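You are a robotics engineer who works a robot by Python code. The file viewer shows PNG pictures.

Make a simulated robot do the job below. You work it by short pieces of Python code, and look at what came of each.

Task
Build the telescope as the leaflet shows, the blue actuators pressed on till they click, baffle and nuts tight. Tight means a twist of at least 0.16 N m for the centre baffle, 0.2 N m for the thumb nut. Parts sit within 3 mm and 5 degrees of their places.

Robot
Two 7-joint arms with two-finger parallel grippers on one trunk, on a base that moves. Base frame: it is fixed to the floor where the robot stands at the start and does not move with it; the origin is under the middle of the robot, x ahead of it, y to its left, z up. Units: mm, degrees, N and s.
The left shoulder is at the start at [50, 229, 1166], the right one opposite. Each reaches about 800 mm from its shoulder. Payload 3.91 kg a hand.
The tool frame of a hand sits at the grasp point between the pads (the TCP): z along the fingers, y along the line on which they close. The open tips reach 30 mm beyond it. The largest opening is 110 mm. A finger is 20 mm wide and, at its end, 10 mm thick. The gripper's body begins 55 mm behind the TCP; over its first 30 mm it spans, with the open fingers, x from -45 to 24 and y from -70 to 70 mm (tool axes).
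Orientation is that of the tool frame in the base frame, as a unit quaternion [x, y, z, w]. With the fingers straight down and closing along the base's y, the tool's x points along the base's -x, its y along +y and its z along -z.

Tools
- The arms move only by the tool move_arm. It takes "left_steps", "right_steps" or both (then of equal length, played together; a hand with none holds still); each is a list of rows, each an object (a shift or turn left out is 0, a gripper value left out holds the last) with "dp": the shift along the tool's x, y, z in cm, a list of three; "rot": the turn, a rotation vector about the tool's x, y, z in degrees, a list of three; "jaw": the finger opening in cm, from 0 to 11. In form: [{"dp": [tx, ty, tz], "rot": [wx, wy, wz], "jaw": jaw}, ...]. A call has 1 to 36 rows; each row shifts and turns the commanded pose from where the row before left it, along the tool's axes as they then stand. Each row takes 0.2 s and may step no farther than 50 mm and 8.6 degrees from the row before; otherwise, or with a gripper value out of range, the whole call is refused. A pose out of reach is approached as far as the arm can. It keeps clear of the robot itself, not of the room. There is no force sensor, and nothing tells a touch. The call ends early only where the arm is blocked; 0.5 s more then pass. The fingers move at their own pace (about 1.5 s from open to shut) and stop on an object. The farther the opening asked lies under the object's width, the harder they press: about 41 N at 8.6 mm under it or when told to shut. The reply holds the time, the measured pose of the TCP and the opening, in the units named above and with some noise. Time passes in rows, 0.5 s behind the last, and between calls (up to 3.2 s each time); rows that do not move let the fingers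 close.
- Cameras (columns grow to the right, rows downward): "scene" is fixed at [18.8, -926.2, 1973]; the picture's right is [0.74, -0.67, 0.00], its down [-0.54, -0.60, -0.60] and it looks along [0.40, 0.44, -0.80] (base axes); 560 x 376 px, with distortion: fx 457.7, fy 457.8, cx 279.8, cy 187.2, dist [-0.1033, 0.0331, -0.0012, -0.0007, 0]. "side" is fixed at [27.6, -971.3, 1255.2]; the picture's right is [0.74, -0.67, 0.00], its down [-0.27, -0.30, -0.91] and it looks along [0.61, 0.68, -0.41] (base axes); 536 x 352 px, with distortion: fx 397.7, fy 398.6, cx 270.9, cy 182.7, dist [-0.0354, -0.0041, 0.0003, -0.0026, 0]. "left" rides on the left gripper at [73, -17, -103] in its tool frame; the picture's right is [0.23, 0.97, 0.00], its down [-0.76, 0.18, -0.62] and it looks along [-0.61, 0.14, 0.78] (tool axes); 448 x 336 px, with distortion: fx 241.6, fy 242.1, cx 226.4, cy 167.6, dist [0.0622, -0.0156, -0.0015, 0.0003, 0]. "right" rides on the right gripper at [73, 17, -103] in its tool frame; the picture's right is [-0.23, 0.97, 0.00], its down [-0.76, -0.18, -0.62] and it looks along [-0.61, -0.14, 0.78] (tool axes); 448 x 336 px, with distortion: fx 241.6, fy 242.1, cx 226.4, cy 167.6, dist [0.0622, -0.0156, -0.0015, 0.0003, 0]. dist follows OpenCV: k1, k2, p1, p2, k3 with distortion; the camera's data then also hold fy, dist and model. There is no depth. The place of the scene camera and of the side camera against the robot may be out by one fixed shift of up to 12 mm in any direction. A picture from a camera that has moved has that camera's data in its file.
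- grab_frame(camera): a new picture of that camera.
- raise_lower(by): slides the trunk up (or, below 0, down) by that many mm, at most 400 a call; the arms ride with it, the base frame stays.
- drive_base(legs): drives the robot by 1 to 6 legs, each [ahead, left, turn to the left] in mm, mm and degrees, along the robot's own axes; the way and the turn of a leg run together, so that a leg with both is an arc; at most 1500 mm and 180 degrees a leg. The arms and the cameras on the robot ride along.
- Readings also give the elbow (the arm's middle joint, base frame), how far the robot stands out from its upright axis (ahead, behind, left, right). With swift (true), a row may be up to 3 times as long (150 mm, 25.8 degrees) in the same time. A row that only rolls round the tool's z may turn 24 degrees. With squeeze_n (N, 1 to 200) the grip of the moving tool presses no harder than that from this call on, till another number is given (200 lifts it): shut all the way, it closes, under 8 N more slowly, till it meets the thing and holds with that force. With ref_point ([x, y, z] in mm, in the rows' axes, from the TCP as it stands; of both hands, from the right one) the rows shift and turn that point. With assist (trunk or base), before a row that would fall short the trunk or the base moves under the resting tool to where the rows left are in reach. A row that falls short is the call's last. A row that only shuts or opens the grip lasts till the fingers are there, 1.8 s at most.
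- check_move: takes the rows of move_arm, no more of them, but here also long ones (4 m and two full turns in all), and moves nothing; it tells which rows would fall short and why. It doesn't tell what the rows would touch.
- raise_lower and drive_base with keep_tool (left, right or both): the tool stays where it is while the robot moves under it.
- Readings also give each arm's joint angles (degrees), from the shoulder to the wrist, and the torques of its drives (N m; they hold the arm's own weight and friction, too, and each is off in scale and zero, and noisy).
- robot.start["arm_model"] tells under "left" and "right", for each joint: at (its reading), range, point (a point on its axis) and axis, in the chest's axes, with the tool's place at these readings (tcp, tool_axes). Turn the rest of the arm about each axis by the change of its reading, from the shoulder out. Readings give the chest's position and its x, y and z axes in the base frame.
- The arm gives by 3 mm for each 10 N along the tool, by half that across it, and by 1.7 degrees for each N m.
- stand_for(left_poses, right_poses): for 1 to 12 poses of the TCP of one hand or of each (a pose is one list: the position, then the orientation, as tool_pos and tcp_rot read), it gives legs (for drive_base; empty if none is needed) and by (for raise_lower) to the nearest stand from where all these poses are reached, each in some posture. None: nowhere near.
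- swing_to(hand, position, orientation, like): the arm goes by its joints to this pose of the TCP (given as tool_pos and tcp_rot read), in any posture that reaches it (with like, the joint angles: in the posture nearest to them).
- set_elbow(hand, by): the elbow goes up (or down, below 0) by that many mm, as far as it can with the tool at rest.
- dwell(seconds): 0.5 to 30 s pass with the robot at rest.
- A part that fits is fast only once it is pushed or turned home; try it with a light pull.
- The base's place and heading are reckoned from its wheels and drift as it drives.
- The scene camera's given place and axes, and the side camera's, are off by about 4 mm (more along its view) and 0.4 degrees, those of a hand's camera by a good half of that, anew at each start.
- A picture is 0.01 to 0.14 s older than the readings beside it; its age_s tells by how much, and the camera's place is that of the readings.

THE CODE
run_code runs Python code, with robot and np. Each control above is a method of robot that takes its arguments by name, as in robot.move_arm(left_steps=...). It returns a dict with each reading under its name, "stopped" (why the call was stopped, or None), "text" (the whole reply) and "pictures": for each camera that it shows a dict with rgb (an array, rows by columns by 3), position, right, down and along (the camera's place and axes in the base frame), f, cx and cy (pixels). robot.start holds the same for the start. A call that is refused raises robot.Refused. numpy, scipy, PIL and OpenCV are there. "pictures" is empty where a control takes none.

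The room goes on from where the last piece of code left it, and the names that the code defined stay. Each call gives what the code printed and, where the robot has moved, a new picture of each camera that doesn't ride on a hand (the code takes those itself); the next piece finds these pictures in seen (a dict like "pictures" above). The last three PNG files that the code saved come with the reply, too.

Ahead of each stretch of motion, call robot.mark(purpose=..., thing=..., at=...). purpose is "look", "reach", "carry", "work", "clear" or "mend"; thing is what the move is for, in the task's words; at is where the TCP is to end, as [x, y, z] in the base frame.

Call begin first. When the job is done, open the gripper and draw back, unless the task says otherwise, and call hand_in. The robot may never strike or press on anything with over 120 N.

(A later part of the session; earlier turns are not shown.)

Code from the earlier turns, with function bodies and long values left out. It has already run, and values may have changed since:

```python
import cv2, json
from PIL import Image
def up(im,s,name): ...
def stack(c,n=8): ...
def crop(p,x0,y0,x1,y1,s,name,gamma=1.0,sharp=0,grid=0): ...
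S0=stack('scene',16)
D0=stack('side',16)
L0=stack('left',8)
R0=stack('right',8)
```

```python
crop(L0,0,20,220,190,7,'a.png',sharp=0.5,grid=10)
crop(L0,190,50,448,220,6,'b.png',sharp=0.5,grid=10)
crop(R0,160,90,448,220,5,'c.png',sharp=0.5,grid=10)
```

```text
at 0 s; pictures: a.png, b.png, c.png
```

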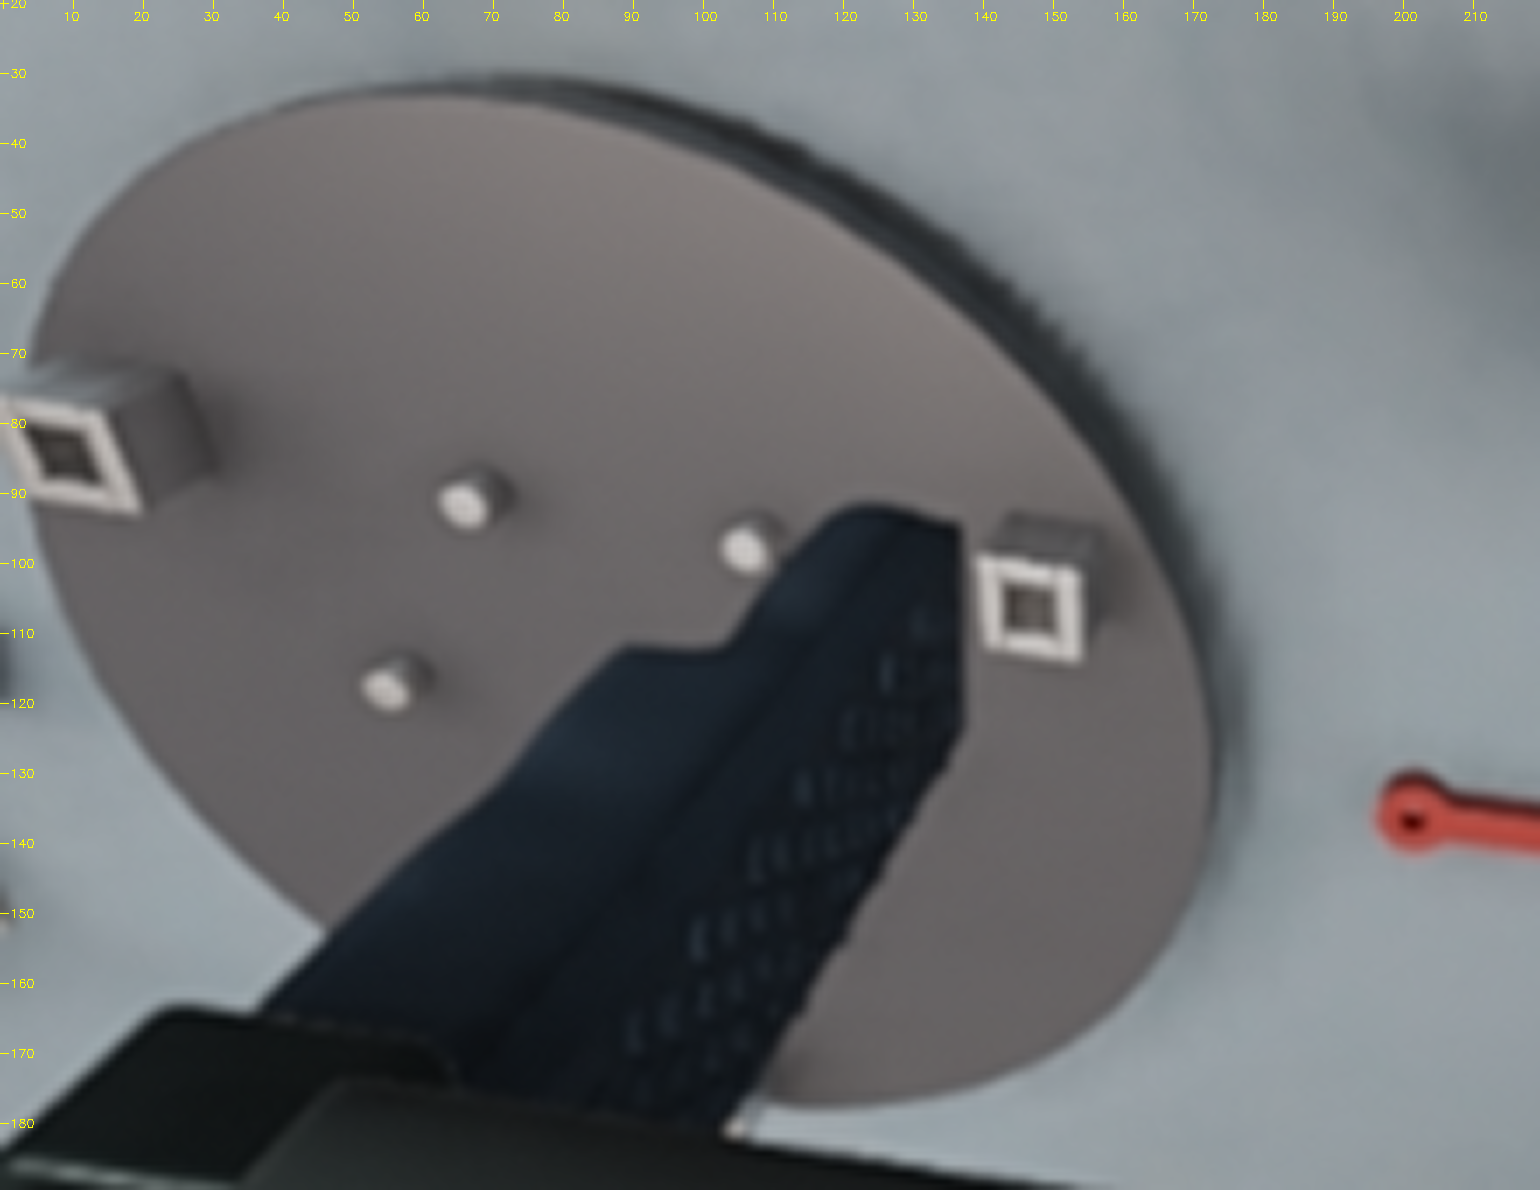

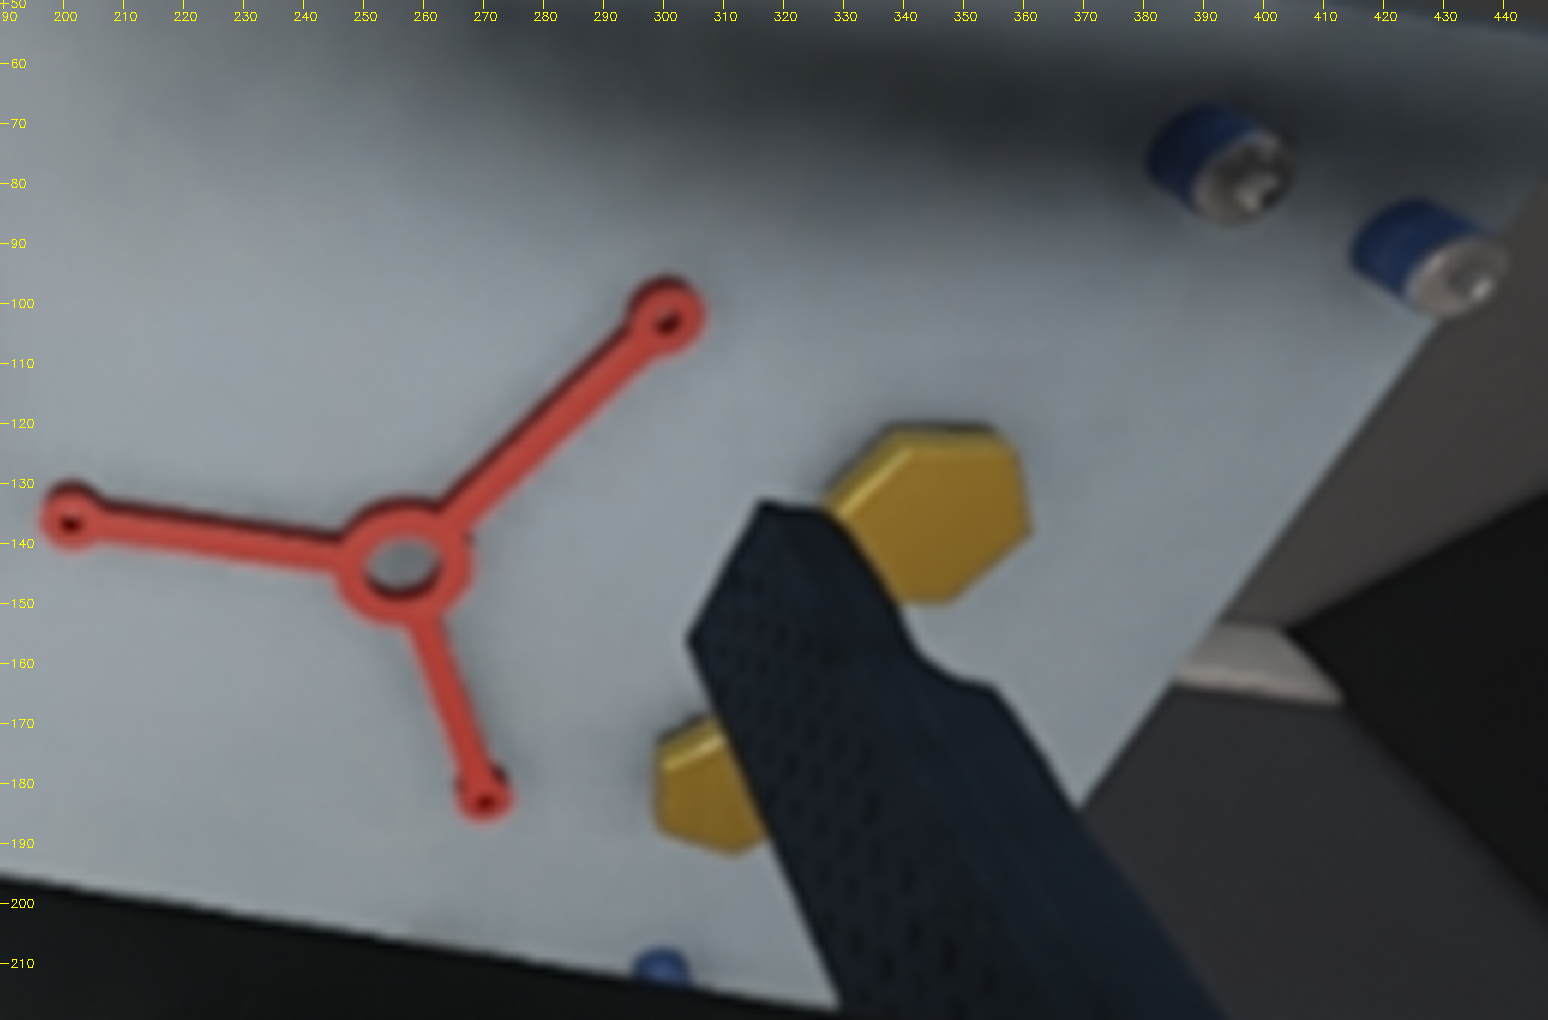

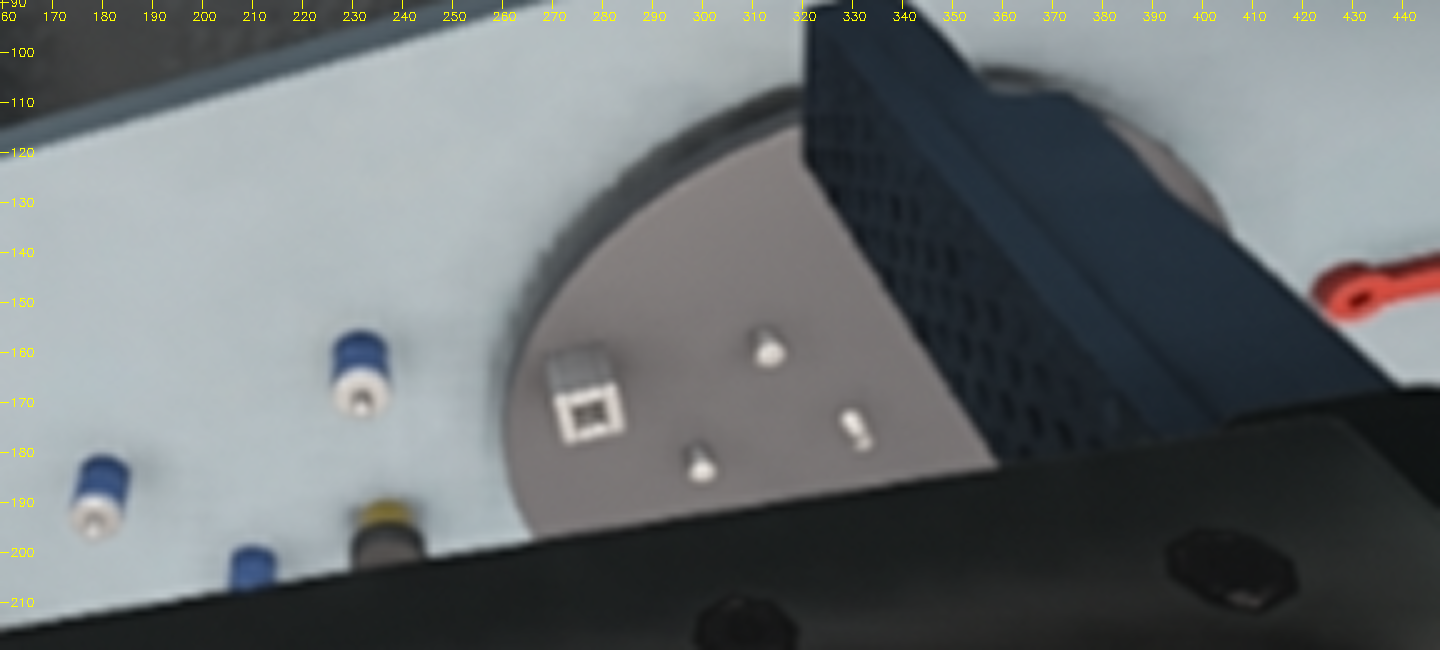

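```python
from scipy.spatial.transform import Rotation as Rot
from scipy.optimize import least_squares
np.set_printoptions(precision=2,suppress=True,linewidth=160)
def camR(p):
    R=np.array([p['right'],p['down'],p['along']],float).T
    U,_,V=np.linalg.svd(R); return U@V
def projRT(R,t,p,X):
    X=np.atleast_2d(np.asarray(X,float)); c=(X-t)@R
    x=c[:,0]/c[:,2]; y=c[:,1]/c[:,2]; k1,k2,p1,p2,k3=p['dist']; r2=x*x+y*y
    d=1+k1*r2+k2*r2*r2+k3*r2**3
    xd=x*d+2*p1*x*y+p2*(r2+2*x*x); yd=y*d+p1*(r2+2*y*y)+2*p2*x*y
    return np.c_[p['f']*xd+p['cx'],p['fy']*yd+p['cy']]
def getRT(p):
    if 'R' in p: return p['R'],p['T']
    return camR(p),np.array(p['position'],float)
def proj(p,X):
    R,t=getRT(p); return projRT(R,t,p,X)
def ray(p,uv):
    K=np.array([[p['f'],0,p['cx']],[0,p['fy'],p['cy']],[0,0,1]])
    n=cv2.undistortPointsIter(np.array(uv,float).reshape(-1,1,2),K,np.array(p['dist'],float),None,None,(3,50,1e-9)).reshape(-1,2)
    R,t=getRT(p); d=np.c_[n,np.ones(len(n))]@R.T
    return t,d/np.linalg.norm(d,axis=1)[:,None]
def onz(p,uv,z):
    t,d=ray(p,uv); return np.squeeze(t+d*((z-t[2])/d[:,2])[:,None])
def tri(obs):
    A=np.zeros((3,3));b=np.zeros(3)
    for p,uv in obs:
        t,d=ray(p,uv); d=d[0]; M=np.eye(3)-np.outer(d,d); A+=M;b+=M@t
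    return np.linalg.solve(A,b)
def cv(o,s,d): return {k:(o[0]+v[0]/s-0.5,o[1]+v[1]/s-0.5) for k,v in d.items()}
oS={**cv((220,135),11,dict(pA=(581,309),pB=(380,350),pC=(322,508),pD=(470,627),pE=(679,582),pF=(729,417),c=(527,452),sL=(142,347),sF=(803,206),sR=(634,747))),
    **cv((110,65),9,dict(h1=(1098,759),h2=(607,662),h3=(998,405),hc=(901,600),a4=(259,533),a5=(188,420),a6=(990,130),m4=(543,447),m5=(803,313),m6=(1200,230))),
    **cv((280,120),7,dict(a1=(115,738),a2=(397,878),a3=(430,706),n1=(347,1136),n2=(451,1329),n3=(693,1163),sec=(292,632),t1=(551,350),t2=(650,425),t3=(755,497),baf=(694,105),m1=(782,943),m2=(848,573),m3=(587,360),r1=(448,591),r2=(715,792)))}
oD={**cv((180,155),10,dict(pA=(709,208),pB=(484,236),pC=(402,326),pD=(565,401),pE=(808,366),pF=(871,270),c=(640,293),sL=(213,193),sF=(957,113),sR=(746,431),a1=(997,658))),
    **cv((75,120),9,dict(h2=(606,437),h3=(1095,296),hc=(955,403),a4=(229,325),a5=(180,260),a6=(1115,122),m4=(583,297),m5=(890,230),m6=(1328,188))),
    **cv((300,125),7,dict(a2=(272,788),a3=(289,645),n1=(229,1083),n2=(433,1303),n3=(780,1109),sec=(94,597),t1=(404,85),t2=(548,120),t3=(702,158),baf=(530,160),m1=(840,871),m2=(818,570),m3=(445,420),r1=(294,611),r2=(696,770)))}
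oL={**cv((0,20),7,dict(pD=(463,505),pC=(744,550),pE=(385,690),sR=(63,452),sL=(1030,608))),**cv((190,50),6,dict(h1=(72,521),h2=(668,320),h3=(485,799),hc=(403,567),a4=(1255,192),a5=(1479,288),m4=(930,524)))}
oR=cv((160,90),5,dict(sR=(589,414),pD=(769,353),pE=(702,468),c=(862,443),h1=(1358,297),a1=(363,407),a2=(95,527)))
views=[(S0,oS,6,0.4),(D0,oD,6,0.4),(L0,oL,2,0.25),(R0,oR,2,0.25)]
names=list(oS.keys())
X0=np.array([tri([(p,o[n]) for p,o,_,_ in views if n in o]) for n in names])
def res(x):
    r=[];X=x[24:].reshape(-1,3)
    for i,(p,o,st,sr) in enumerate(views):
        R=Rot.from_rotvec(np.radians(x[6*i+3:6*i+6])).as_matrix()@camR(p); t=p['position']+x[6*i:6*i+3]
        idx=[names.index(n) for n in o]
        r.append(((projRT(R,t,p,X[idx])-np.array(list(o.values())))/0.3).ravel())
        r.append(x[6*i:6*i+3]/st); r.append(x[6*i+3:6*i+6]/sr)
    return np.concatenate(r)
sol=least_squares(res,np.r_[np.zeros(24),X0.ravel()],loss='soft_l1')
print(sol.x[:24].reshape(4,6),np.std(sol.fun))
W={n:x for n,x in zip(names,sol.x[24:].reshape(-1,3))}
for i,n in enumerate(names): print(n,W[n],X0[i])
for i,(p,o,st,sr) in enumerate(views):
    p['R']=Rot.from_rotvec(np.radians(sol.x[6*i+3:6*i+6])).as_matrix()@camR(p); p['T']=p['position']+sol.x[6*i:6*i+3]
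```

```text
[[ 8.52 -3.97  3.15 -0.18 -0.25 -0.03]
 [ 3.84 -2.04 -2.96  0.01  0.09 -0.17]
 [-1.79 -0.85  0.69 -0.06  0.07 -0.62]
 [ 0.44  1.87 -0.7  -0.03 -0.13  0.04]] 0.47676973032265374
pA [ 643.88 -222.65  843.46] [ 627.21 -225.32  852.06]
pB [ 591.22 -194.18  841.77] [ 575.79 -196.3   849.66]
pC [ 541.65 -227.35  842.64] [ 535.08 -221.8   845.43]
pD [ 545.52 -287.65  842.64] [ 539.81 -284.27  845.43]
pE [ 598.86 -314.25  843.14] [ 592.77 -310.68  846.08]
pF [ 649.13 -280.8   842.93] [ 631.92 -283.41  852.04]
c [ 596.34 -253.67  844.96] [ 579.38 -259.09  856.82]
sL [ 532.6  -158.73  859.38] [ 525.39 -154.15  862.97]
sF [ 709.58 -247.53  860.  ] [ 691.25 -250.68  869.14]
sR [ 544.25 -356.42  859.54] [ 538.99 -352.71  862.23]
h1 [598.97 -62.99 808.77] [592.03 -61.5  812.11]
h2 [490.43 102.09 809.77] [481.67 103.02 814.85]
h3 [688.47 113.19 808.52] [676.28 113.06 815.72]
hc [592.4   50.38 809.83] [582.73  51.89 815.95]
a4 [417.55 228.12 834.  ] [409.53 230.3  836.89]
a5 [428.33 301.29 836.24] [420.   302.72 839.2 ]
a6 [774.34 227.85 831.79] [757.32 223.27 839.25]
m4 [533.64 207.52 820.7 ] [523.21 205.75 827.15]
m5 [655.29 200.28 820.25] [640.25 197.35 826.93]
m6 [808.35 130.69 819.65] [790.23 125.68 827.92]
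a1 [ 541.37 -441.14  837.4 ] [ 527.45 -441.61  847.42]
a2 [ 581.41 -567.39  836.59] [ 567.6  -565.27  845.28]
a3 [ 651.47 -518.64  836.63] [ 631.79 -520.38  848.49]
n1 [ 493.24 -627.28  814.91] [ 475.84 -627.77  827.85]
n2 [ 464.92 -710.1   815.58] [ 446.8  -710.01  830.53]
n3 [ 585.69 -727.56  814.79] [ 564.01 -727.24  830.84]
sec [ 636.99 -451.16  832.3 ] [ 618.5  -453.2   843.22]
t1 [ 720.67 -494.38  996.08] [ 700.81 -496.05 1004.49]
t2 [ 720.91 -545.86  997.27] [ 700.5  -547.06 1006.  ]
t3 [ 724.5  -595.25  997.17] [ 703.53 -596.06 1006.26]
baf [ 952.48 -395.92  893.47] [ 927.1  -399.47  904.59]
m1 [ 682.78 -689.45  822.55] [ 659.56 -689.64  837.72]
m2 [ 849.43 -590.3   820.41] [ 823.46 -591.72  834.78]
m3 [ 851.85 -434.07  823.6 ] [ 827.53 -437.04  836.31]
r1 [ 718.34 -470.82  805.41] [ 697.42 -473.3   817.89]
r2 [ 727.67 -619.41  805.26] [ 704.25 -620.52  820.  ]
at 0 s; pictures: none, as the robot has not moved
```

```python
for c in ['left','right']:
    for i in range(4):
        r=robot.grab_frame(camera=c); p=r['pictures'][c]; print(c,p['position'],np.round(p['along']*1000,1),np.round(p['right']*1000,1),r['taken'])
print('table',onz(S0,[(117,124),(379,359),(500,211),(245,46)],800))
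print('leaflet bottom',onz(S0,[(255,103),(340,165.5),(375,138)],800))
print(tri([(S0,(284,26.6)),(D0,(264.6,67.5))]),tri([(S0,(381.6,85.5)),(D0,(371.5,83.5))]))
print([m for m in dir(robot) if not m.startswith('_')])
import inspect
for m in ['move_arm','check_move','stand_for','swing_to','mark','drive_base']:
    try: print(m,inspect.signature(getattr(robot,m)),getattr(robot,m).__doc__)
    except Exception as e: print(m,e)
crop(S0,0,0,260,376,4,'a.png',gamma=0.7,grid=20)
```

```text
left [ 342.2  -68.4 1228.7] [ 606.7  142.2 -782.1] [-228.3  973.6    0. ] 
left [ 342.2  -68.4 1228.7] [ 606.7  142.2 -782.1] [-228.3  973.6    0. ] 
left [ 342.2  -68.4 1228.7] [ 606.7  142.2 -782.1] [-228.3  973.6    0. ] 
left [ 342.2  -68.4 1228.7] [ 606.7  142.2 -782.1] [-228.3  973.6    0. ] 
right [ 243.4 -385.  1205.9] [ 606.6 -142.2 -782.2] [228.  973.6  -0.2] 
right [ 243.4 -385.  1205.9] [ 606.6 -142.2 -782.2] [228.  973.6  -0.2] 
right [ 243.4 -385.  1205.9] [ 606.6 -142.2 -782.2] [228.  973.6  -0.2] 
right [ 243.4 -385.  1205.9] [ 606.6 -142.2 -782.2] [228.  973.6  -0.2] 
table [[ 370.81  315.17  800.  ]
 [ 439.82 -860.37  800.  ]
 [1072.58 -823.36  800.  ]
 [1003.84  356.2   800.  ]]
leaflet bottom [[ 810.39   62.51  800.  ]
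 [ 826.72 -355.04  800.  ]
 [1009.52 -351.78  800.  ]]
[ 954.33   66.04 1061.75] [ 971.81 -352.05 1060.8 ]
['Refused', 'start']
move_arm (**given) None
check_move (**given) None
stand_for (**given) None
swing_to (**given) None
mark (**given) None
drive_base (**given) None
at 0 s; pictures: a.png
```

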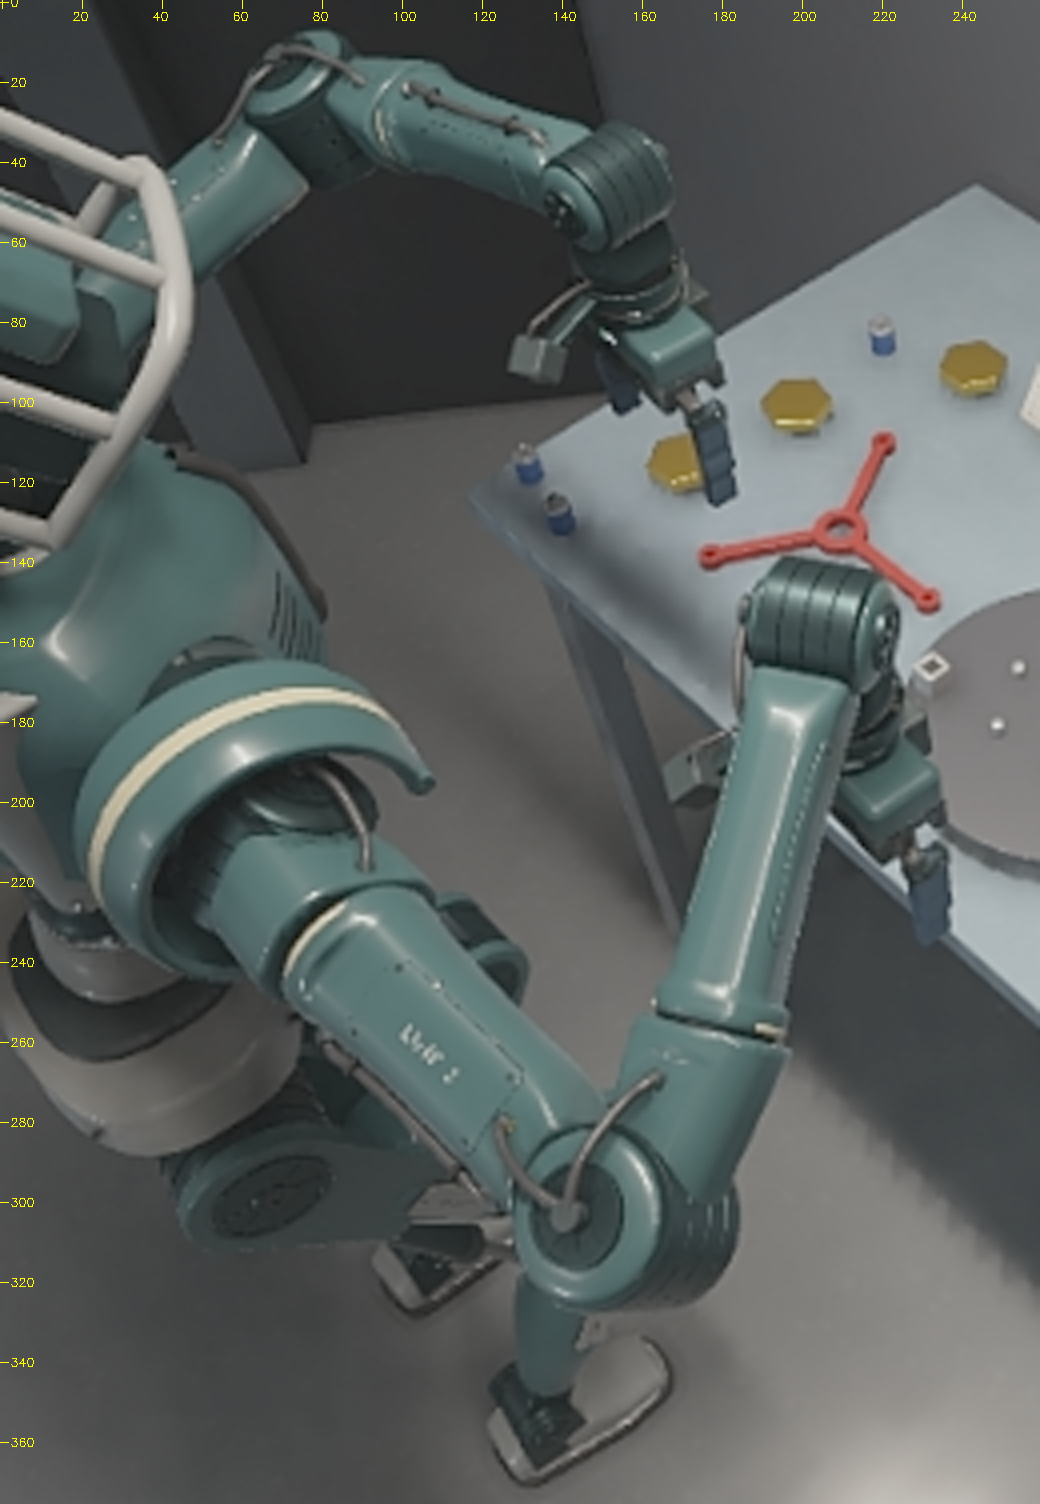

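```python
def Rdown(yaw,tilt=0):
    # yaw: heading of the way the hand camera looks; tilt>0: fingers lean away from the camera side
    return Rot.from_euler('z',yaw,degrees=True).as_matrix()@Rot.from_euler('y',-tilt,degrees=True).as_matrix()@np.diag([-1.,1,-1])
def pose(p,R): return [float(v) for v in p]+[float(v) for v in Rot.from_matrix(R).as_quat()]
for nm,kw in [('baf',dict(right_poses=[pose([952,-396,890],Rdown(0))])),
              ('m2',dict(right_poses=[pose([849,-590,835],Rdown(0)),pose([852,-434,835],Rdown(0)),pose([596,-254,900],Rdown(0))])),
              ('far',dict(right_poses=[pose([1050,-396,890],Rdown(0))])),
              ('left',dict(left_poses=[pose([808,131,835],Rdown(0)),pose([428,301,835],Rdown(0)),pose([596,-254,900],Rdown(0))])),
              ('both',dict(left_poses=[pose([808,131,835],Rdown(0)),pose([774,228,835],Rdown(0)),pose([428,301,835],Rdown(0)),pose([596,-254,900],Rdown(0))],right_poses=[pose([849,-590,835],Rdown(0)),pose([852,-434,835],Rdown(0)),pose([596,-254,900],Rdown(0))]))]:
    r=robot.stand_for(**kw); print(nm,r['text'])
im=crop(S0,0,80,200,376,5,None,gamma=0.6)
for z,rad,col in [(800,150,(255,0,0)),(900,150,(255,255,0)),(1000,150,(0,255,0)),(1100,150,(0,255,255)),(700,150,(255,0,255))]:
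    a=np.radians(np.arange(0,360,5)); pts=proj(S0,np.c_[rad*np.cos(a),rad*np.sin(a),a*0+z])
    pts=((pts-[0,80]+0.5)*5).astype(np.int32); cv2.polylines(im,[pts],True,col,1); cv2.circle(im,tuple(int(v) for v in pts[0]),5,col,-1)
Image.fromarray(im).save('a.png')
crop(D0,0,0,268,352,3,'b.png',gamma=0.6)
```

```text
baf legs: [[225.0, -375.0, 0.0], [0.0, 0.0, 90.0]]
by: -100.0
m2 legs: [[225.0, -300.0, 0.0], [0.0, 0.0, 30.0]]
by: -100.0
far legs: None
by: None
left legs: [[225.0, -75.0, 0.0], [0.0, 0.0, -15.0]]
by: 0.0
both legs: None
by: None
at 0 s; pictures: scene, side, a.png, b.png
```

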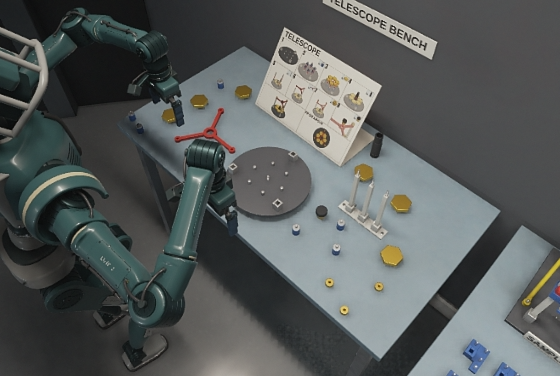

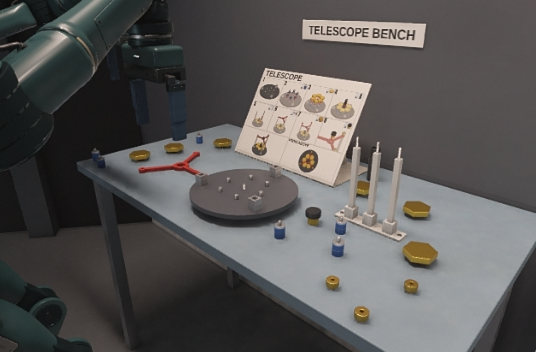

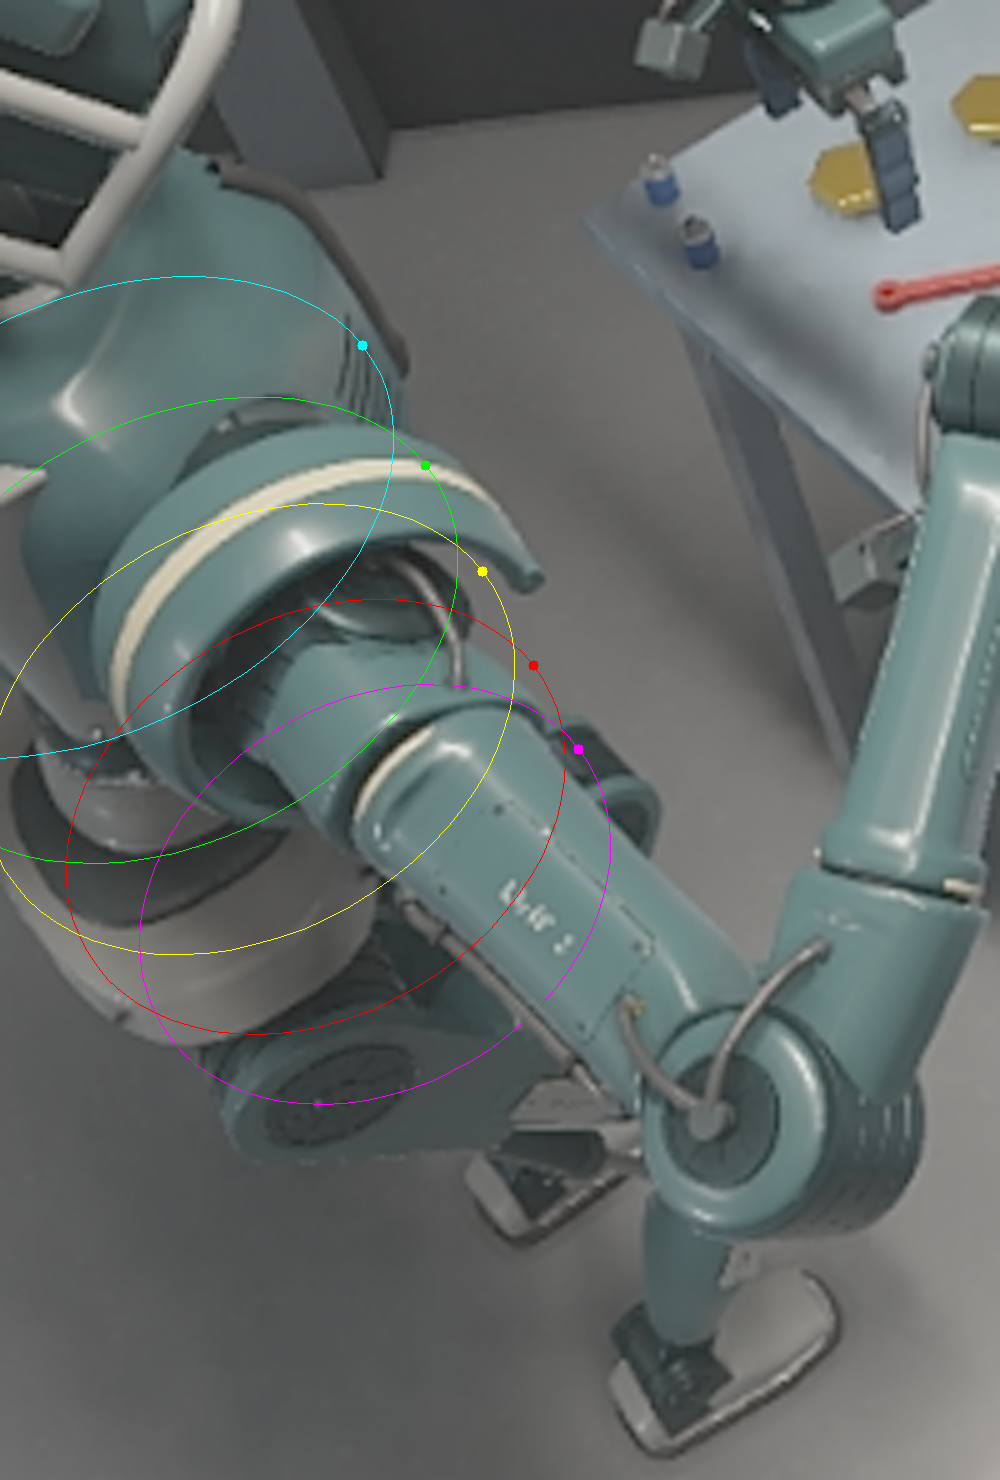

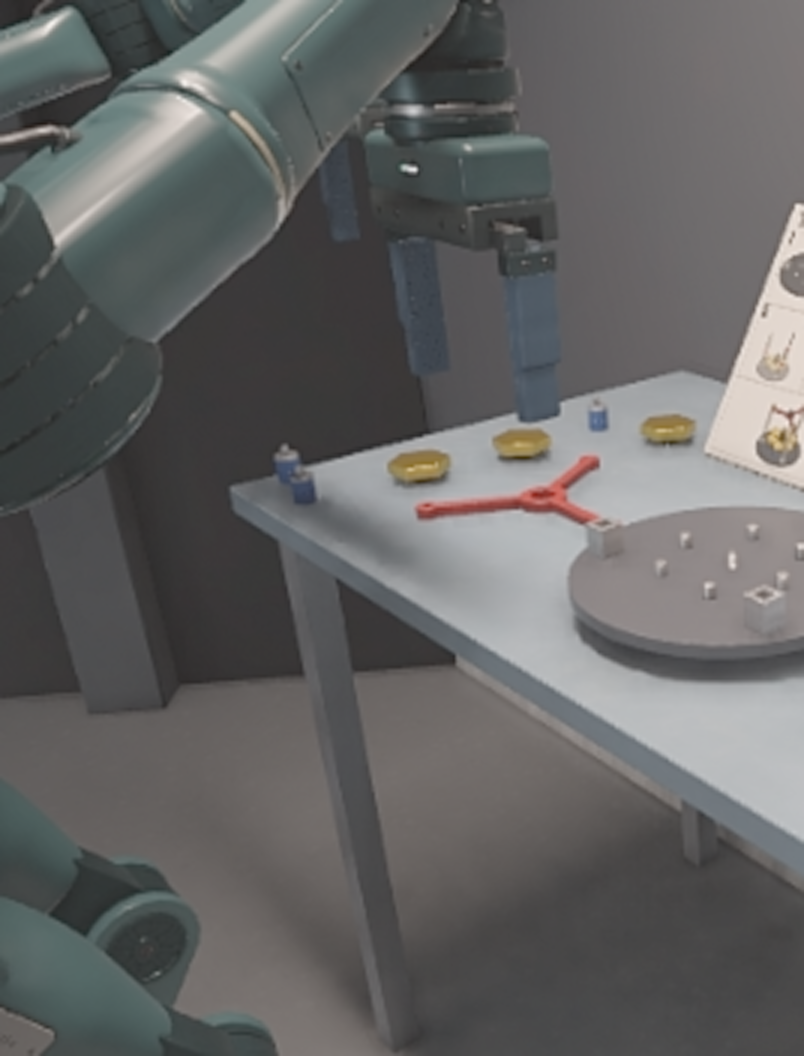

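```python
AM=robot.start['arm_model']
def fk(h,q):
    m=AM[h]; R=np.eye(3); t=np.zeros(3); pts=[]
    for i in range(7):
        a=np.array(m['axis'][i]); a/=np.linalg.norm(a); p=np.array(m['point'][i])
        pts.append(R@p+t)
        Ri=Rot.from_rotvec(a*np.radians(q[i]-m['at'][i])).as_matrix()
        t=t+R@(p-Ri@p); R=R@Ri
    return R@np.array(m['tcp'])+t, R@np.array(m['tool_axes']).T, np.array(pts)
def Rz(a): return Rot.from_euler('z',a,degrees=True).as_matrix()
def ik(h,p,R,stand,q0=None,w=0.05,elb=None):
    x,y,hd,z=stand; Rs=Rz(hd); pc=Rs.T@(np.array(p,float)-[x,y,z]); Rc=Rs.T@R
    rg=np.array(AM[h]['range']); q0=np.array(AM[h]['at'] if q0 is None else q0,float)
    lo=rg[:,0].copy(); hi=rg[:,1].copy(); lo[6]=-400; hi[6]=400
    def f(q):
        a,B,pts=fk(h,q); r=np.r_[a-pc,3*np.degrees(Rot.from_matrix(B@Rc.T).as_rotvec()),w*(q-q0)[:6]]
        if elb is not None: r=np.r_[r,0.1*(pts[3][2]+z-elb)]
        return r
    s=least_squares(f,np.clip(q0,lo+.1,hi-.1),bounds=(lo,hi)); a,B,pts=fk(h,s.x)
    return s.x,np.linalg.norm(s.fun[:6]),pts@Rs.T+[x,y,z]
for stand in [(245,-150,10,1166)]:
    for h,lst in [('left',[('a4',838),('a5',838),('a6',838),('m6',838),('m4',838),('pA',870),('pB',870),('pC',870),('pF',870),('hc',835)]),('right',[('a1',838),('a2',838),('a3',838),('m1',838),('m2',838),('m3',838),('pD',870),('pE',870),('pF',870),('c',920),('t1',980),('t3',980),('n2',835),('n3',835),('sR',1050),('sL',1050),('sF',1050)])]:
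        for n,z in lst:
            q,e,pts=ik(h,[W[n][0],W[n][1],z],Rdown(0),stand,w=0.03)
            print(h,n,np.round(q),round(e,1),np.round(pts[3]))
```

```text
left a4 [  77.   93. -113.  138.   62.  -66.   40.] 0.1 [ 200.  390. 1158.]
left a5 [  80.   98. -112.  126.   71.  -64.   22.] 0.1 [ 173.  384. 1163.]
left a6 [ 80.  33. -99.  56.  91. -73.  14.] 0.0 [ 491.  279. 1114.]
left m6 [ 80.  19. -99.  48.  91. -74.  21.] 0.0 [ 531.  214. 1109.]
left m4 [  81.   71. -108.  121.   73.  -69.   44.] 0.0 [ 320.  387. 1141.]
left pA [  84.  -11. -103.   75.   87.  -77.   78.] 0.0 [ 562.   58. 1128.]
left pB [  84.   -4. -104.   93.   83.  -77.   88.] 0.0 [ 563.   97. 1130.]
left pC [  84.  -10. -105.   96.   83.  -77.   98.] 0.0 [ 562.   64. 1130.]
left pF [  82.  -23. -103.   60.   89.  -78.   74.] 0.0 [ 549.   -5. 1125.]
left hc [  81.   39. -107.  114.   74.  -73.   68.] 0.0 [ 467.  306. 1120.]
right a1 [  20.   92.  -56.  137. -117.   65. -118.] 0.0 [ 401. -670. 1163.]
right a2 [  29.  103.  -67.  118.  -98.   52. -149.] 0.0 [ 369. -672. 1214.]
right a3 [  23.   86.  -47.  111. -103.   69. -144.] 0.0 [ 414. -666. 1138.]
right m1 [  24.   88.  -48.   79.  -87.   66. -180.] 0.0 [ 409. -668. 1150.]
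right m2 [  56.   50.  -48.   45. -115.   85. -182.] 0.1 [ 552. -562. 1061.]
right m3 [  55.   43.  -51.   63. -118.   90. -158.] 0.0 [ 567. -529. 1040.]
right pD [  34.   53.  -57.  139. -122.  102.  -97.] 0.0 [ 495. -579. 1006.]
right pE [  35.   56.  -52.  131. -118.   99. -108.] 0.0 [ 492. -593. 1022.]
right pF [  43.   47.  -55.  119. -118.  101. -111.] 0.0 [ 529. -552. 1010.]
right c [  48.   44.  -56.  131. -112.  110.  -96.] 0.0 [ 548. -535. 1017.]
right t1 [  44.   73.  -35.  104.  -99.  103. -146.] 0.0 [ 466. -641. 1105.]
right t3 [  40.   82.  -33.   92.  -96.   97. -164.] 0.0 [ 433. -660. 1136.]
right n2 [  48.  120. -101.  107.  -80.   39. -189.] 0.0 [ 278. -659. 1255.]
right n3 [  33.  104.  -76.   89.  -74.   49. -189.] 0.0 [ 361. -672. 1217.]
right sR [ 58.  67. -34. 144. -75. 115. -96.] 2.5 [ 501. -623. 1110.]
right sL [ 78.  21. -63. 129. -84. 115. -63.] 0.0 [ 637. -410. 1111.]
right sF [  76.   39.  -58.  106.  -95.  115. -107.] 0.0 [ 609. -502. 1115.]
at 0 s; pictures: none, as the robot has not moved
```

```python
LOG=[]
def show(r,full=False):
    global last
    last=r; LOG.append({k:v for k,v in r.items() if k!='pictures'})
    if full: print(r['text']); return
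    print('t',r.get('t'),'stopped',r['stopped'],'base',r.get('robot x, y, heading'),'chest z',r['chest position'][2])
robot.mark(purpose='reach',thing='blue actuators (step up to the bench)',at=[661,-130,1127])
r=robot.drive_base(legs=[[229,-171,10]]); show(r,True); print(r['pictures'].keys())
L1=stack('left',4); R1=stack('right',4)
print(L1['position'],R1['position'])
crop(L1,0,0,448,250,3,'a.png',sharp=0.5,grid=20); crop(R1,0,0,448,250,3,'b.png',sharp=0.5,grid=20)
```

```text
t: 2.4
left_tool_pos: [658.2, -131.6, 1125.1]
left_tcp_rot: [-0.086, 0.996, -0.001, -0.001]
left_grip_width: 110.2
left_joint angles: [107.2, 4.8, -83.5, 83.0, 106.3, -99.6, 80.6]
left_joint torques: [11.6, 1.94, 6.66, -1.6, 0.09, -0.08, -0.05]
left_elbow: [544.1, 139.6, 1257.8]
right_tool_pos: [620.4, -492.5, 1102.8]
right_tcp_rot: [-0.085, 0.996, 0.0, 0.0]
right_grip_width: 110.0
right_joint angles: [50.8, 87.1, -23.5, 119.5, -77.4, 114.5, -146.0]
right_joint torques: [5.19, 5.69, 5.84, -0.12, 0.11, 0.09, -0.02]
right_elbow: [410.3, -669.1, 1163.6]
trunk travel left (down, up): [-386.0, 117.0]
robot x, y, heading: [241.0, -151.9, 9.7]
stands out: [459.0, 295.0, 295.0, 601.0]
chest position: [242.4, -150.3, 1165.0]
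chest axes: [[0.9853, 0.1708, -0.0003], [-0.1708, 0.9853, 0.0002], [0.0003, -0.0002, 1.0]]
dict_keys([])
[ 588.3 -158.9 1227.9] [ 547.7 -488.3 1206.3]
at 2 s; pictures: scene, side, a.png, b.png
```

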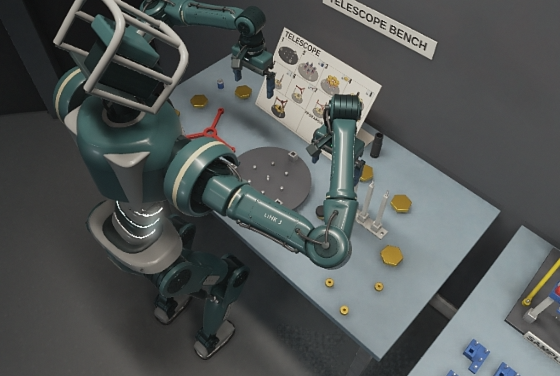

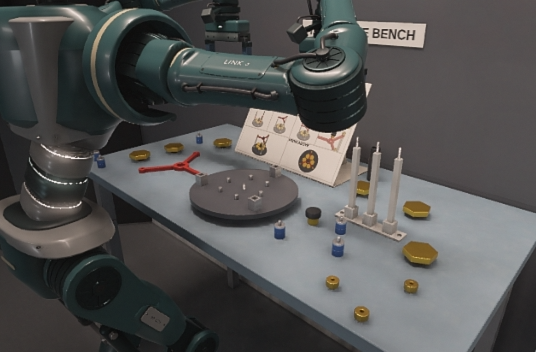

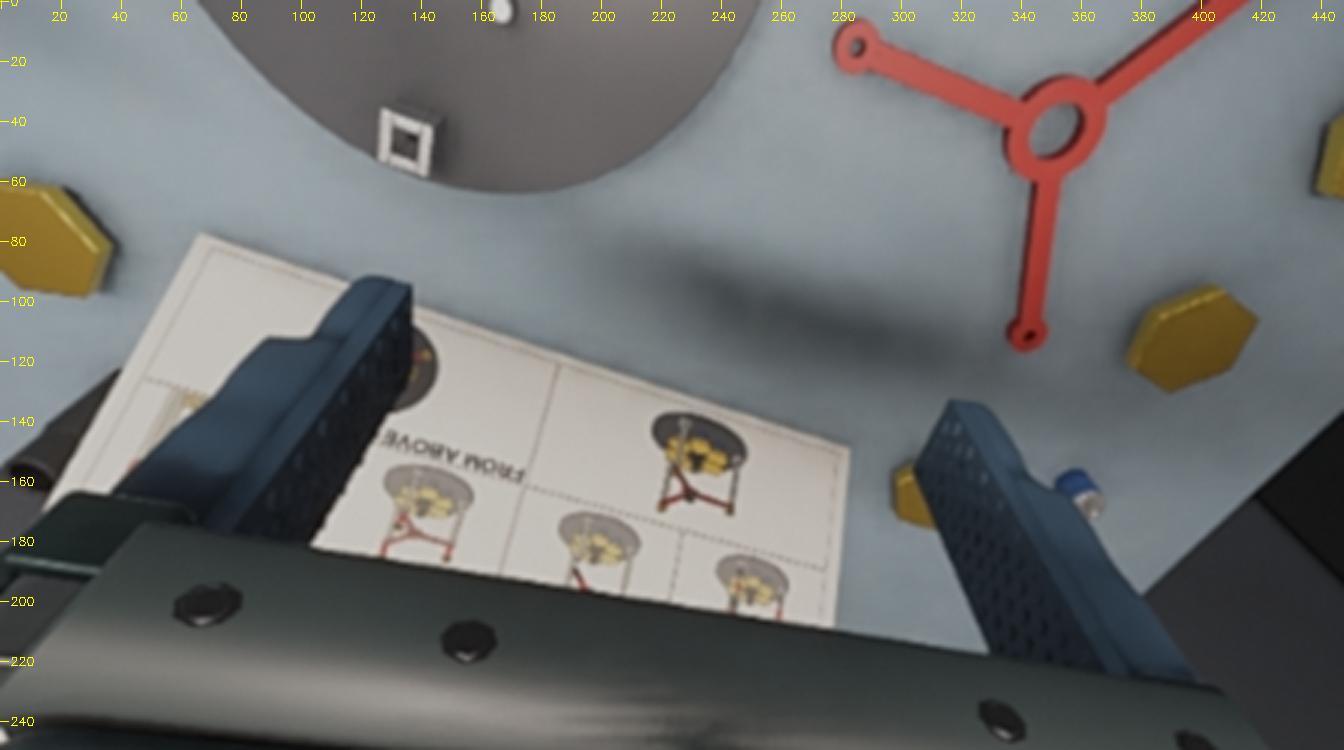

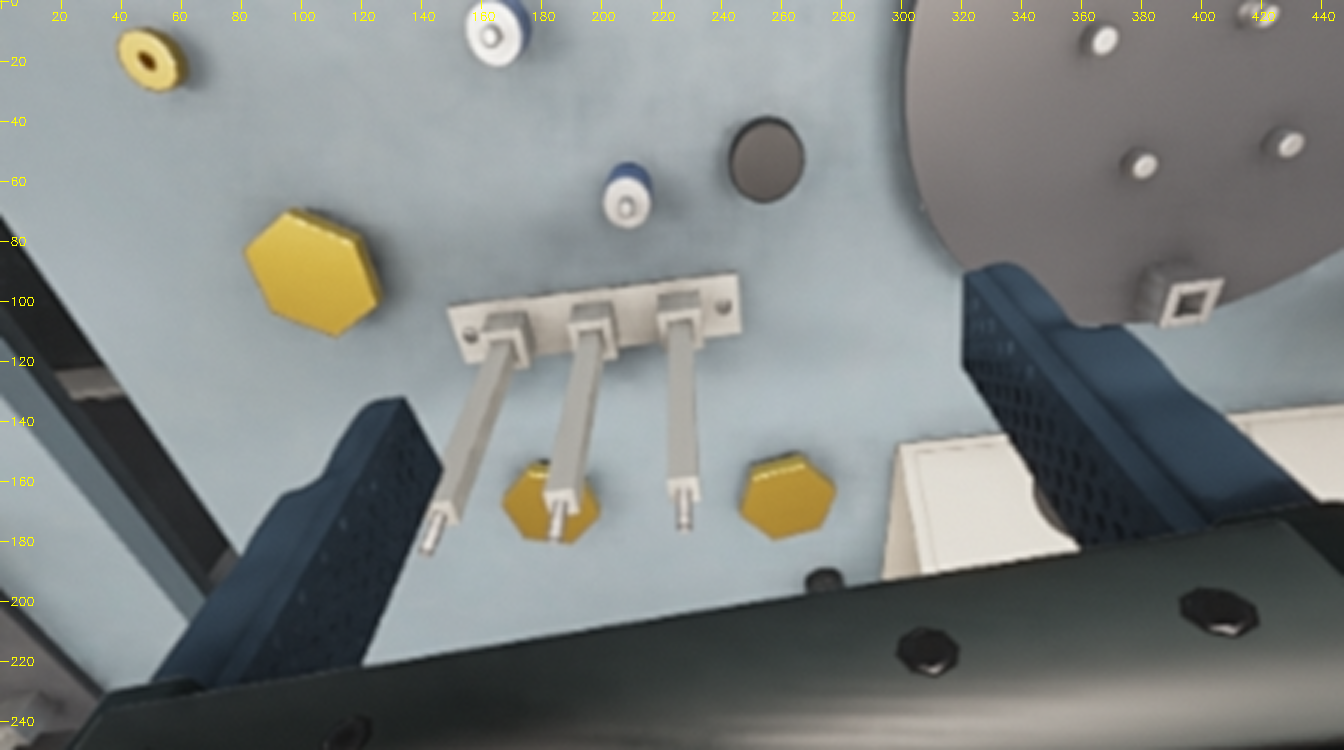

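```python
for i in range(3):
    r=robot.dwell(seconds=0.5)
    pl=robot.grab_frame(camera='left')['pictures']['left']; pr=robot.grab_frame(camera='right')['pictures']['right']
    print(r['t'],r['left_tool_pos'],r['left_tcp_rot'],pl['position'],np.round(pl['right']*1000,1),'|',r['right_tool_pos'],pr['position'],np.round(pr['right']*1000,1),r['robot x, y, heading'],r['chest position'])
    print('   ',r['left_joint angles'],r['right_joint angles'])
print(L1['right'],R1['right'])
```

```text
2.9 [658.3, -131.5, 1125.3] [-0.086, 0.996, -0.001, -0.001] [ 588.4 -158.8 1228.1] [-391.3  920.3    0.7] | [620.5, -492.5, 1103.0] [ 547.8 -488.3 1206.5] [ 56.7 998.3  -0.9] [241.4, -152.1, 9.7] [242.5, -150.4, 1165.0]
    [107.2, 4.9, -83.5, 83.0, 106.3, -99.6, 80.6] [50.8, 87.2, -23.5, 119.5, -77.4, 114.5, -146.0]
3.5 [658.4, -131.5, 1125.3] [-0.086, 0.996, -0.001, -0.001] [ 588.4 -158.8 1228.1] [-391.4  920.3    0.7] | [620.6, -492.6, 1103.0] [ 547.8 -488.3 1206.5] [ 56.7 998.3  -0.9] [241.4, -152.1, 9.7] [242.5, -150.4, 1165.0]
    [107.2, 4.9, -83.5, 83.0, 106.3, -99.6, 80.6] [50.8, 87.2, -23.5, 119.5, -77.4, 114.5, -146.0]
4.0 [658.4, -131.5, 1125.3] [-0.086, 0.996, -0.001, -0.001] [ 588.4 -158.8 1228.1] [-391.3  920.3    0.8] | [620.6, -492.6, 1103.0] [ 547.8 -488.3 1206.5] [ 56.7 998.3  -0.9] [241.4, -152.1, 9.7] [242.5, -150.4, 1165.0]
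    [107.2, 4.9, -83.5, 83.0, 106.3, -99.6, 80.6] [50.8, 87.2, -23.5, 119.5, -77.4, 114.5, -146.0]
[-0.39  0.92  0.  ] [ 0.06  1.   -0.  ]
at 4 s; pictures: scene, side
```

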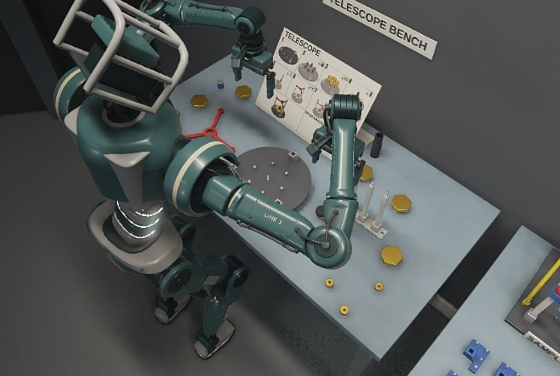

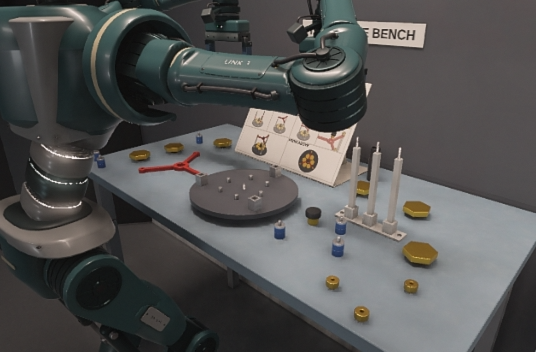

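```python
from scipy.spatial.transform import Slerp
MP={'left':np.array([73.,-17.1,-103.]),'right':np.array([73.,17.1,-103.])}
def _m(s):
    M=np.array([[s*0.2280,0.9736,0],[-0.7615,s*0.1784,-0.6232],[-0.6067,s*0.1422,0.7821]]).T
    U,_,V=np.linalg.svd(M); return U@V
MR={'left':_m(1),'right':_m(-1)}
def toolpose(h,p):
    R=camR(p)@MR[h].T; return np.array(p['position'])-R@MP[h],R
def ypr(R):
    M=R@np.diag([-1.,1,-1]); e=Rot.from_matrix(M).as_euler('ZYX',degrees=True); return np.array([e[0],-e[1],e[2]])
CMD={}
for h,p in [('left',L1),('right',R1)]:
    a,R=toolpose(h,p); b=np.array(last[h+'_tool_pos']); CMD[h]=((a+b)/2,R); print(h,a,b,ypr(R))
def simcam(h,p,R):
    q={k:L1[k] for k in ['f','fy','cx','cy','dist']}; q['R']=R@MR[h]; q['T']=np.array(p)+R@MP[h]; return q
def dense(p0,R0,wps,blend=30):
    # wps: list of (p,R); corners rounded
    P=[np.array(p0,float)]+[np.array(w[0],float) for w in wps]; Rs=[R0]+[w[1] for w in wps]
    pts=[P[0]]; par=[0.]
    n=len(P)
    for i in range(1,n):
        a,b=P[i-1],P[i]; L=np.linalg.norm(b-a)
        if i<n-1:
            c=P[i+1]; L2=np.linalg.norm(c-b); bl=wps[i-1][2] if len(wps[i-1])>2 else blend
            f1=min(0.5,bl/max(L,1e-6)); f2=min(0.5,bl/max(L2,1e-6))
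            s0=par[-1]
            for s in np.linspace(s0,i-f1,30)[1:]: pts.append(a+(b-a)*(s-(i-1))); par.append(s)
            A=b-(b-a)*f1; C=b+(c-b)*f2
            for u in np.linspace(0,1,30)[1:]:
                pts.append((1-u)**2*A+2*u*(1-u)*b+u*u*C); par.append((1-u)**2*(i-f1)+2*u*(1-u)*i+u*u*(i+f2))
        else:
            for s in np.linspace(par[-1],i,40)[1:]: pts.append(a+(b-a)*(s-(i-1))); par.append(s)
    sl=Slerp(np.arange(n),Rot.from_matrix(np.array(Rs)))
    return np.array(pts),np.clip(np.array(par),0,n-1),sl
def plan(h,wps,vmax=42,wmax=8.0,acc=14,vend=None,vstart=None,blend=30,start=None):
    p0,R0=start or CMD[h]
    pts,par,sl=dense(p0,R0,wps,blend); rr=sl(par)
    dl=np.linalg.norm(np.diff(pts,axis=0),axis=1); da=np.degrees((rr[1:]*rr[:-1].inv()).magnitude())
    ds=np.maximum(dl,da*vmax/wmax)+1e-9; s=np.r_[0,np.cumsum(ds)]; L=s[-1]
    g=np.linspace(0,L,400); v0=vstart or acc*0.5; v1=vend or acc*0.4
    v=np.minimum(vmax,np.minimum(np.sqrt(v0**2+2*acc*g),np.sqrt(v1**2+2*acc*0.7*(L-g))))
    T=np.r_[0,np.cumsum(np.diff(g)/(0.5*(v[1:]+v[:-1])))]; N=max(1,int(np.ceil(T[-1]-1e-6)))
    ss=np.interp(np.arange(1,N+1)*T[-1]/N,T,g)
    return [(np.array([np.interp(x,s,pts[:,k]) for k in range(3)]),sl(float(np.interp(x,s,par))).as_matrix()) for x in ss]
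def torows(h,poses,jaw=None,start=None):
    p,R=start or CMD[h]; rows=[]
    for i,(q,Q) in enumerate(poses):
        row={'dp':[float(v) for v in R.T@(q-p)/10],'rot':[float(v) for v in np.degrees(Rot.from_matrix(R.T@Q).as_rotvec())]}
        if jaw is not None:
            if isinstance(jaw,dict):
                if i in jaw: row['jaw']=jaw[i]/10
            elif i==0: row['jaw']=jaw/10
        rows.append(row); p,R=q,Q
    return rows
def report(h,r):
    p=np.array(r[h+'_tool_pos']); print(' ',h,'t',r['t'],'tcp',p,'err',p-CMD[h][0],'ypr',ypr(Rot.from_quat(r[h+'_tcp_rot']).as_matrix()),'w',r[h+'_grip_width'],'q',r[h+'_joint angles'],'elbow',r[h+'_elbow'],'chest',r['chest position'][2], ('STOPPED '+str(r['stopped'])) if r['stopped'] else '')
def run(left=None,right=None,ljaw=None,rjaw=None,quiet=False,**kw):
    global last
    seq={h:(ps,torows(h,ps,j)) for h,ps,j in [('left',left,ljaw),('right',right,rjaw)] if ps}
    n=max(len(v[0]) for v in seq.values())
    for k in range(0,n,36):
        m=min(36,n-k); a={}
        for h,(ps,rows) in seq.items():
            rr=rows[k:k+m]; a[h+'_steps']=rr+[{'dp':[0,0,0]}]*(m-len(rr))
        r=robot.move_arm(**a,**kw); last=r; LOG.append({k_:v for k_,v in r.items() if k_!='pictures'})
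        for h,(ps,rows) in seq.items(): CMD[h]=ps[min(k+m,len(ps))-1]
        LOG[-1]['cmd']={h:CMD[h] for h in CMD}
        if r['stopped']:
            print(r['text']); break
    if not quiet:
        for h in seq: report(h,r)
    return r
def check(h,poses,start=None):
    rows=torows(h,poses[:36]); r=robot.check_move(**{h+'_steps':rows}); return r['text']
LF=np.array([[810,62,800],[827,-355,800],[972,-352,1061],[954,66,1061]],float)
def lf(u,v): return (LF[0]*(1-u)+LF[1]*u)*(1-v)+(LF[3]*(1-u)+LF[2]*u)*v
ims=[]
for p,yaw,tilt in [([800,-150,1000],-8,42),([790,-170,1010],-12,40),([780,-120,1010],-15,42),([810,-190,990],-8,42)]:
    q=simcam('left',p,Rdown(yaw,tilt)); im=np.ascontiguousarray(L1['rgb'].astype(np.uint8))
    cv2.polylines(im,[proj(q,LF).astype(np.int32)],True,(255,0,0),1)
    for k,(u,v) in enumerate([(.13,.77),(.38,.77),(.62,.77),(.87,.77),(.13,.47),(.38,.47),(.62,.47),(.87,.47),(.25,.17),(.75,.17)]):
        c=proj(q,lf(u,v))[0].astype(int); cv2.putText(im,str(k+1),(int(c[0])-5,int(c[1])+5),0,0.5,(0,255,0),2)
    ims.append(im); print(check('left',plan('left',[(p,Rdown(yaw,tilt))])))
Image.fromarray(np.vstack([np.hstack(ims[:2]),np.hstack(ims[2:])])).save('a.png')
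```

```text
left [ 657.27 -129.48 1124.9 ] [ 658.2 -131.6 1125.1] [ 9.83 -0.01  0.06]
right [ 622.47 -492.61 1103.24] [ 620.4 -492.5 1102.8] [ 9.94 -0.06 -0.03]
every row is in reach
every row is in reach
every row is in reach
every row is in reach
at 4 s; pictures: scene, side, a.png
```

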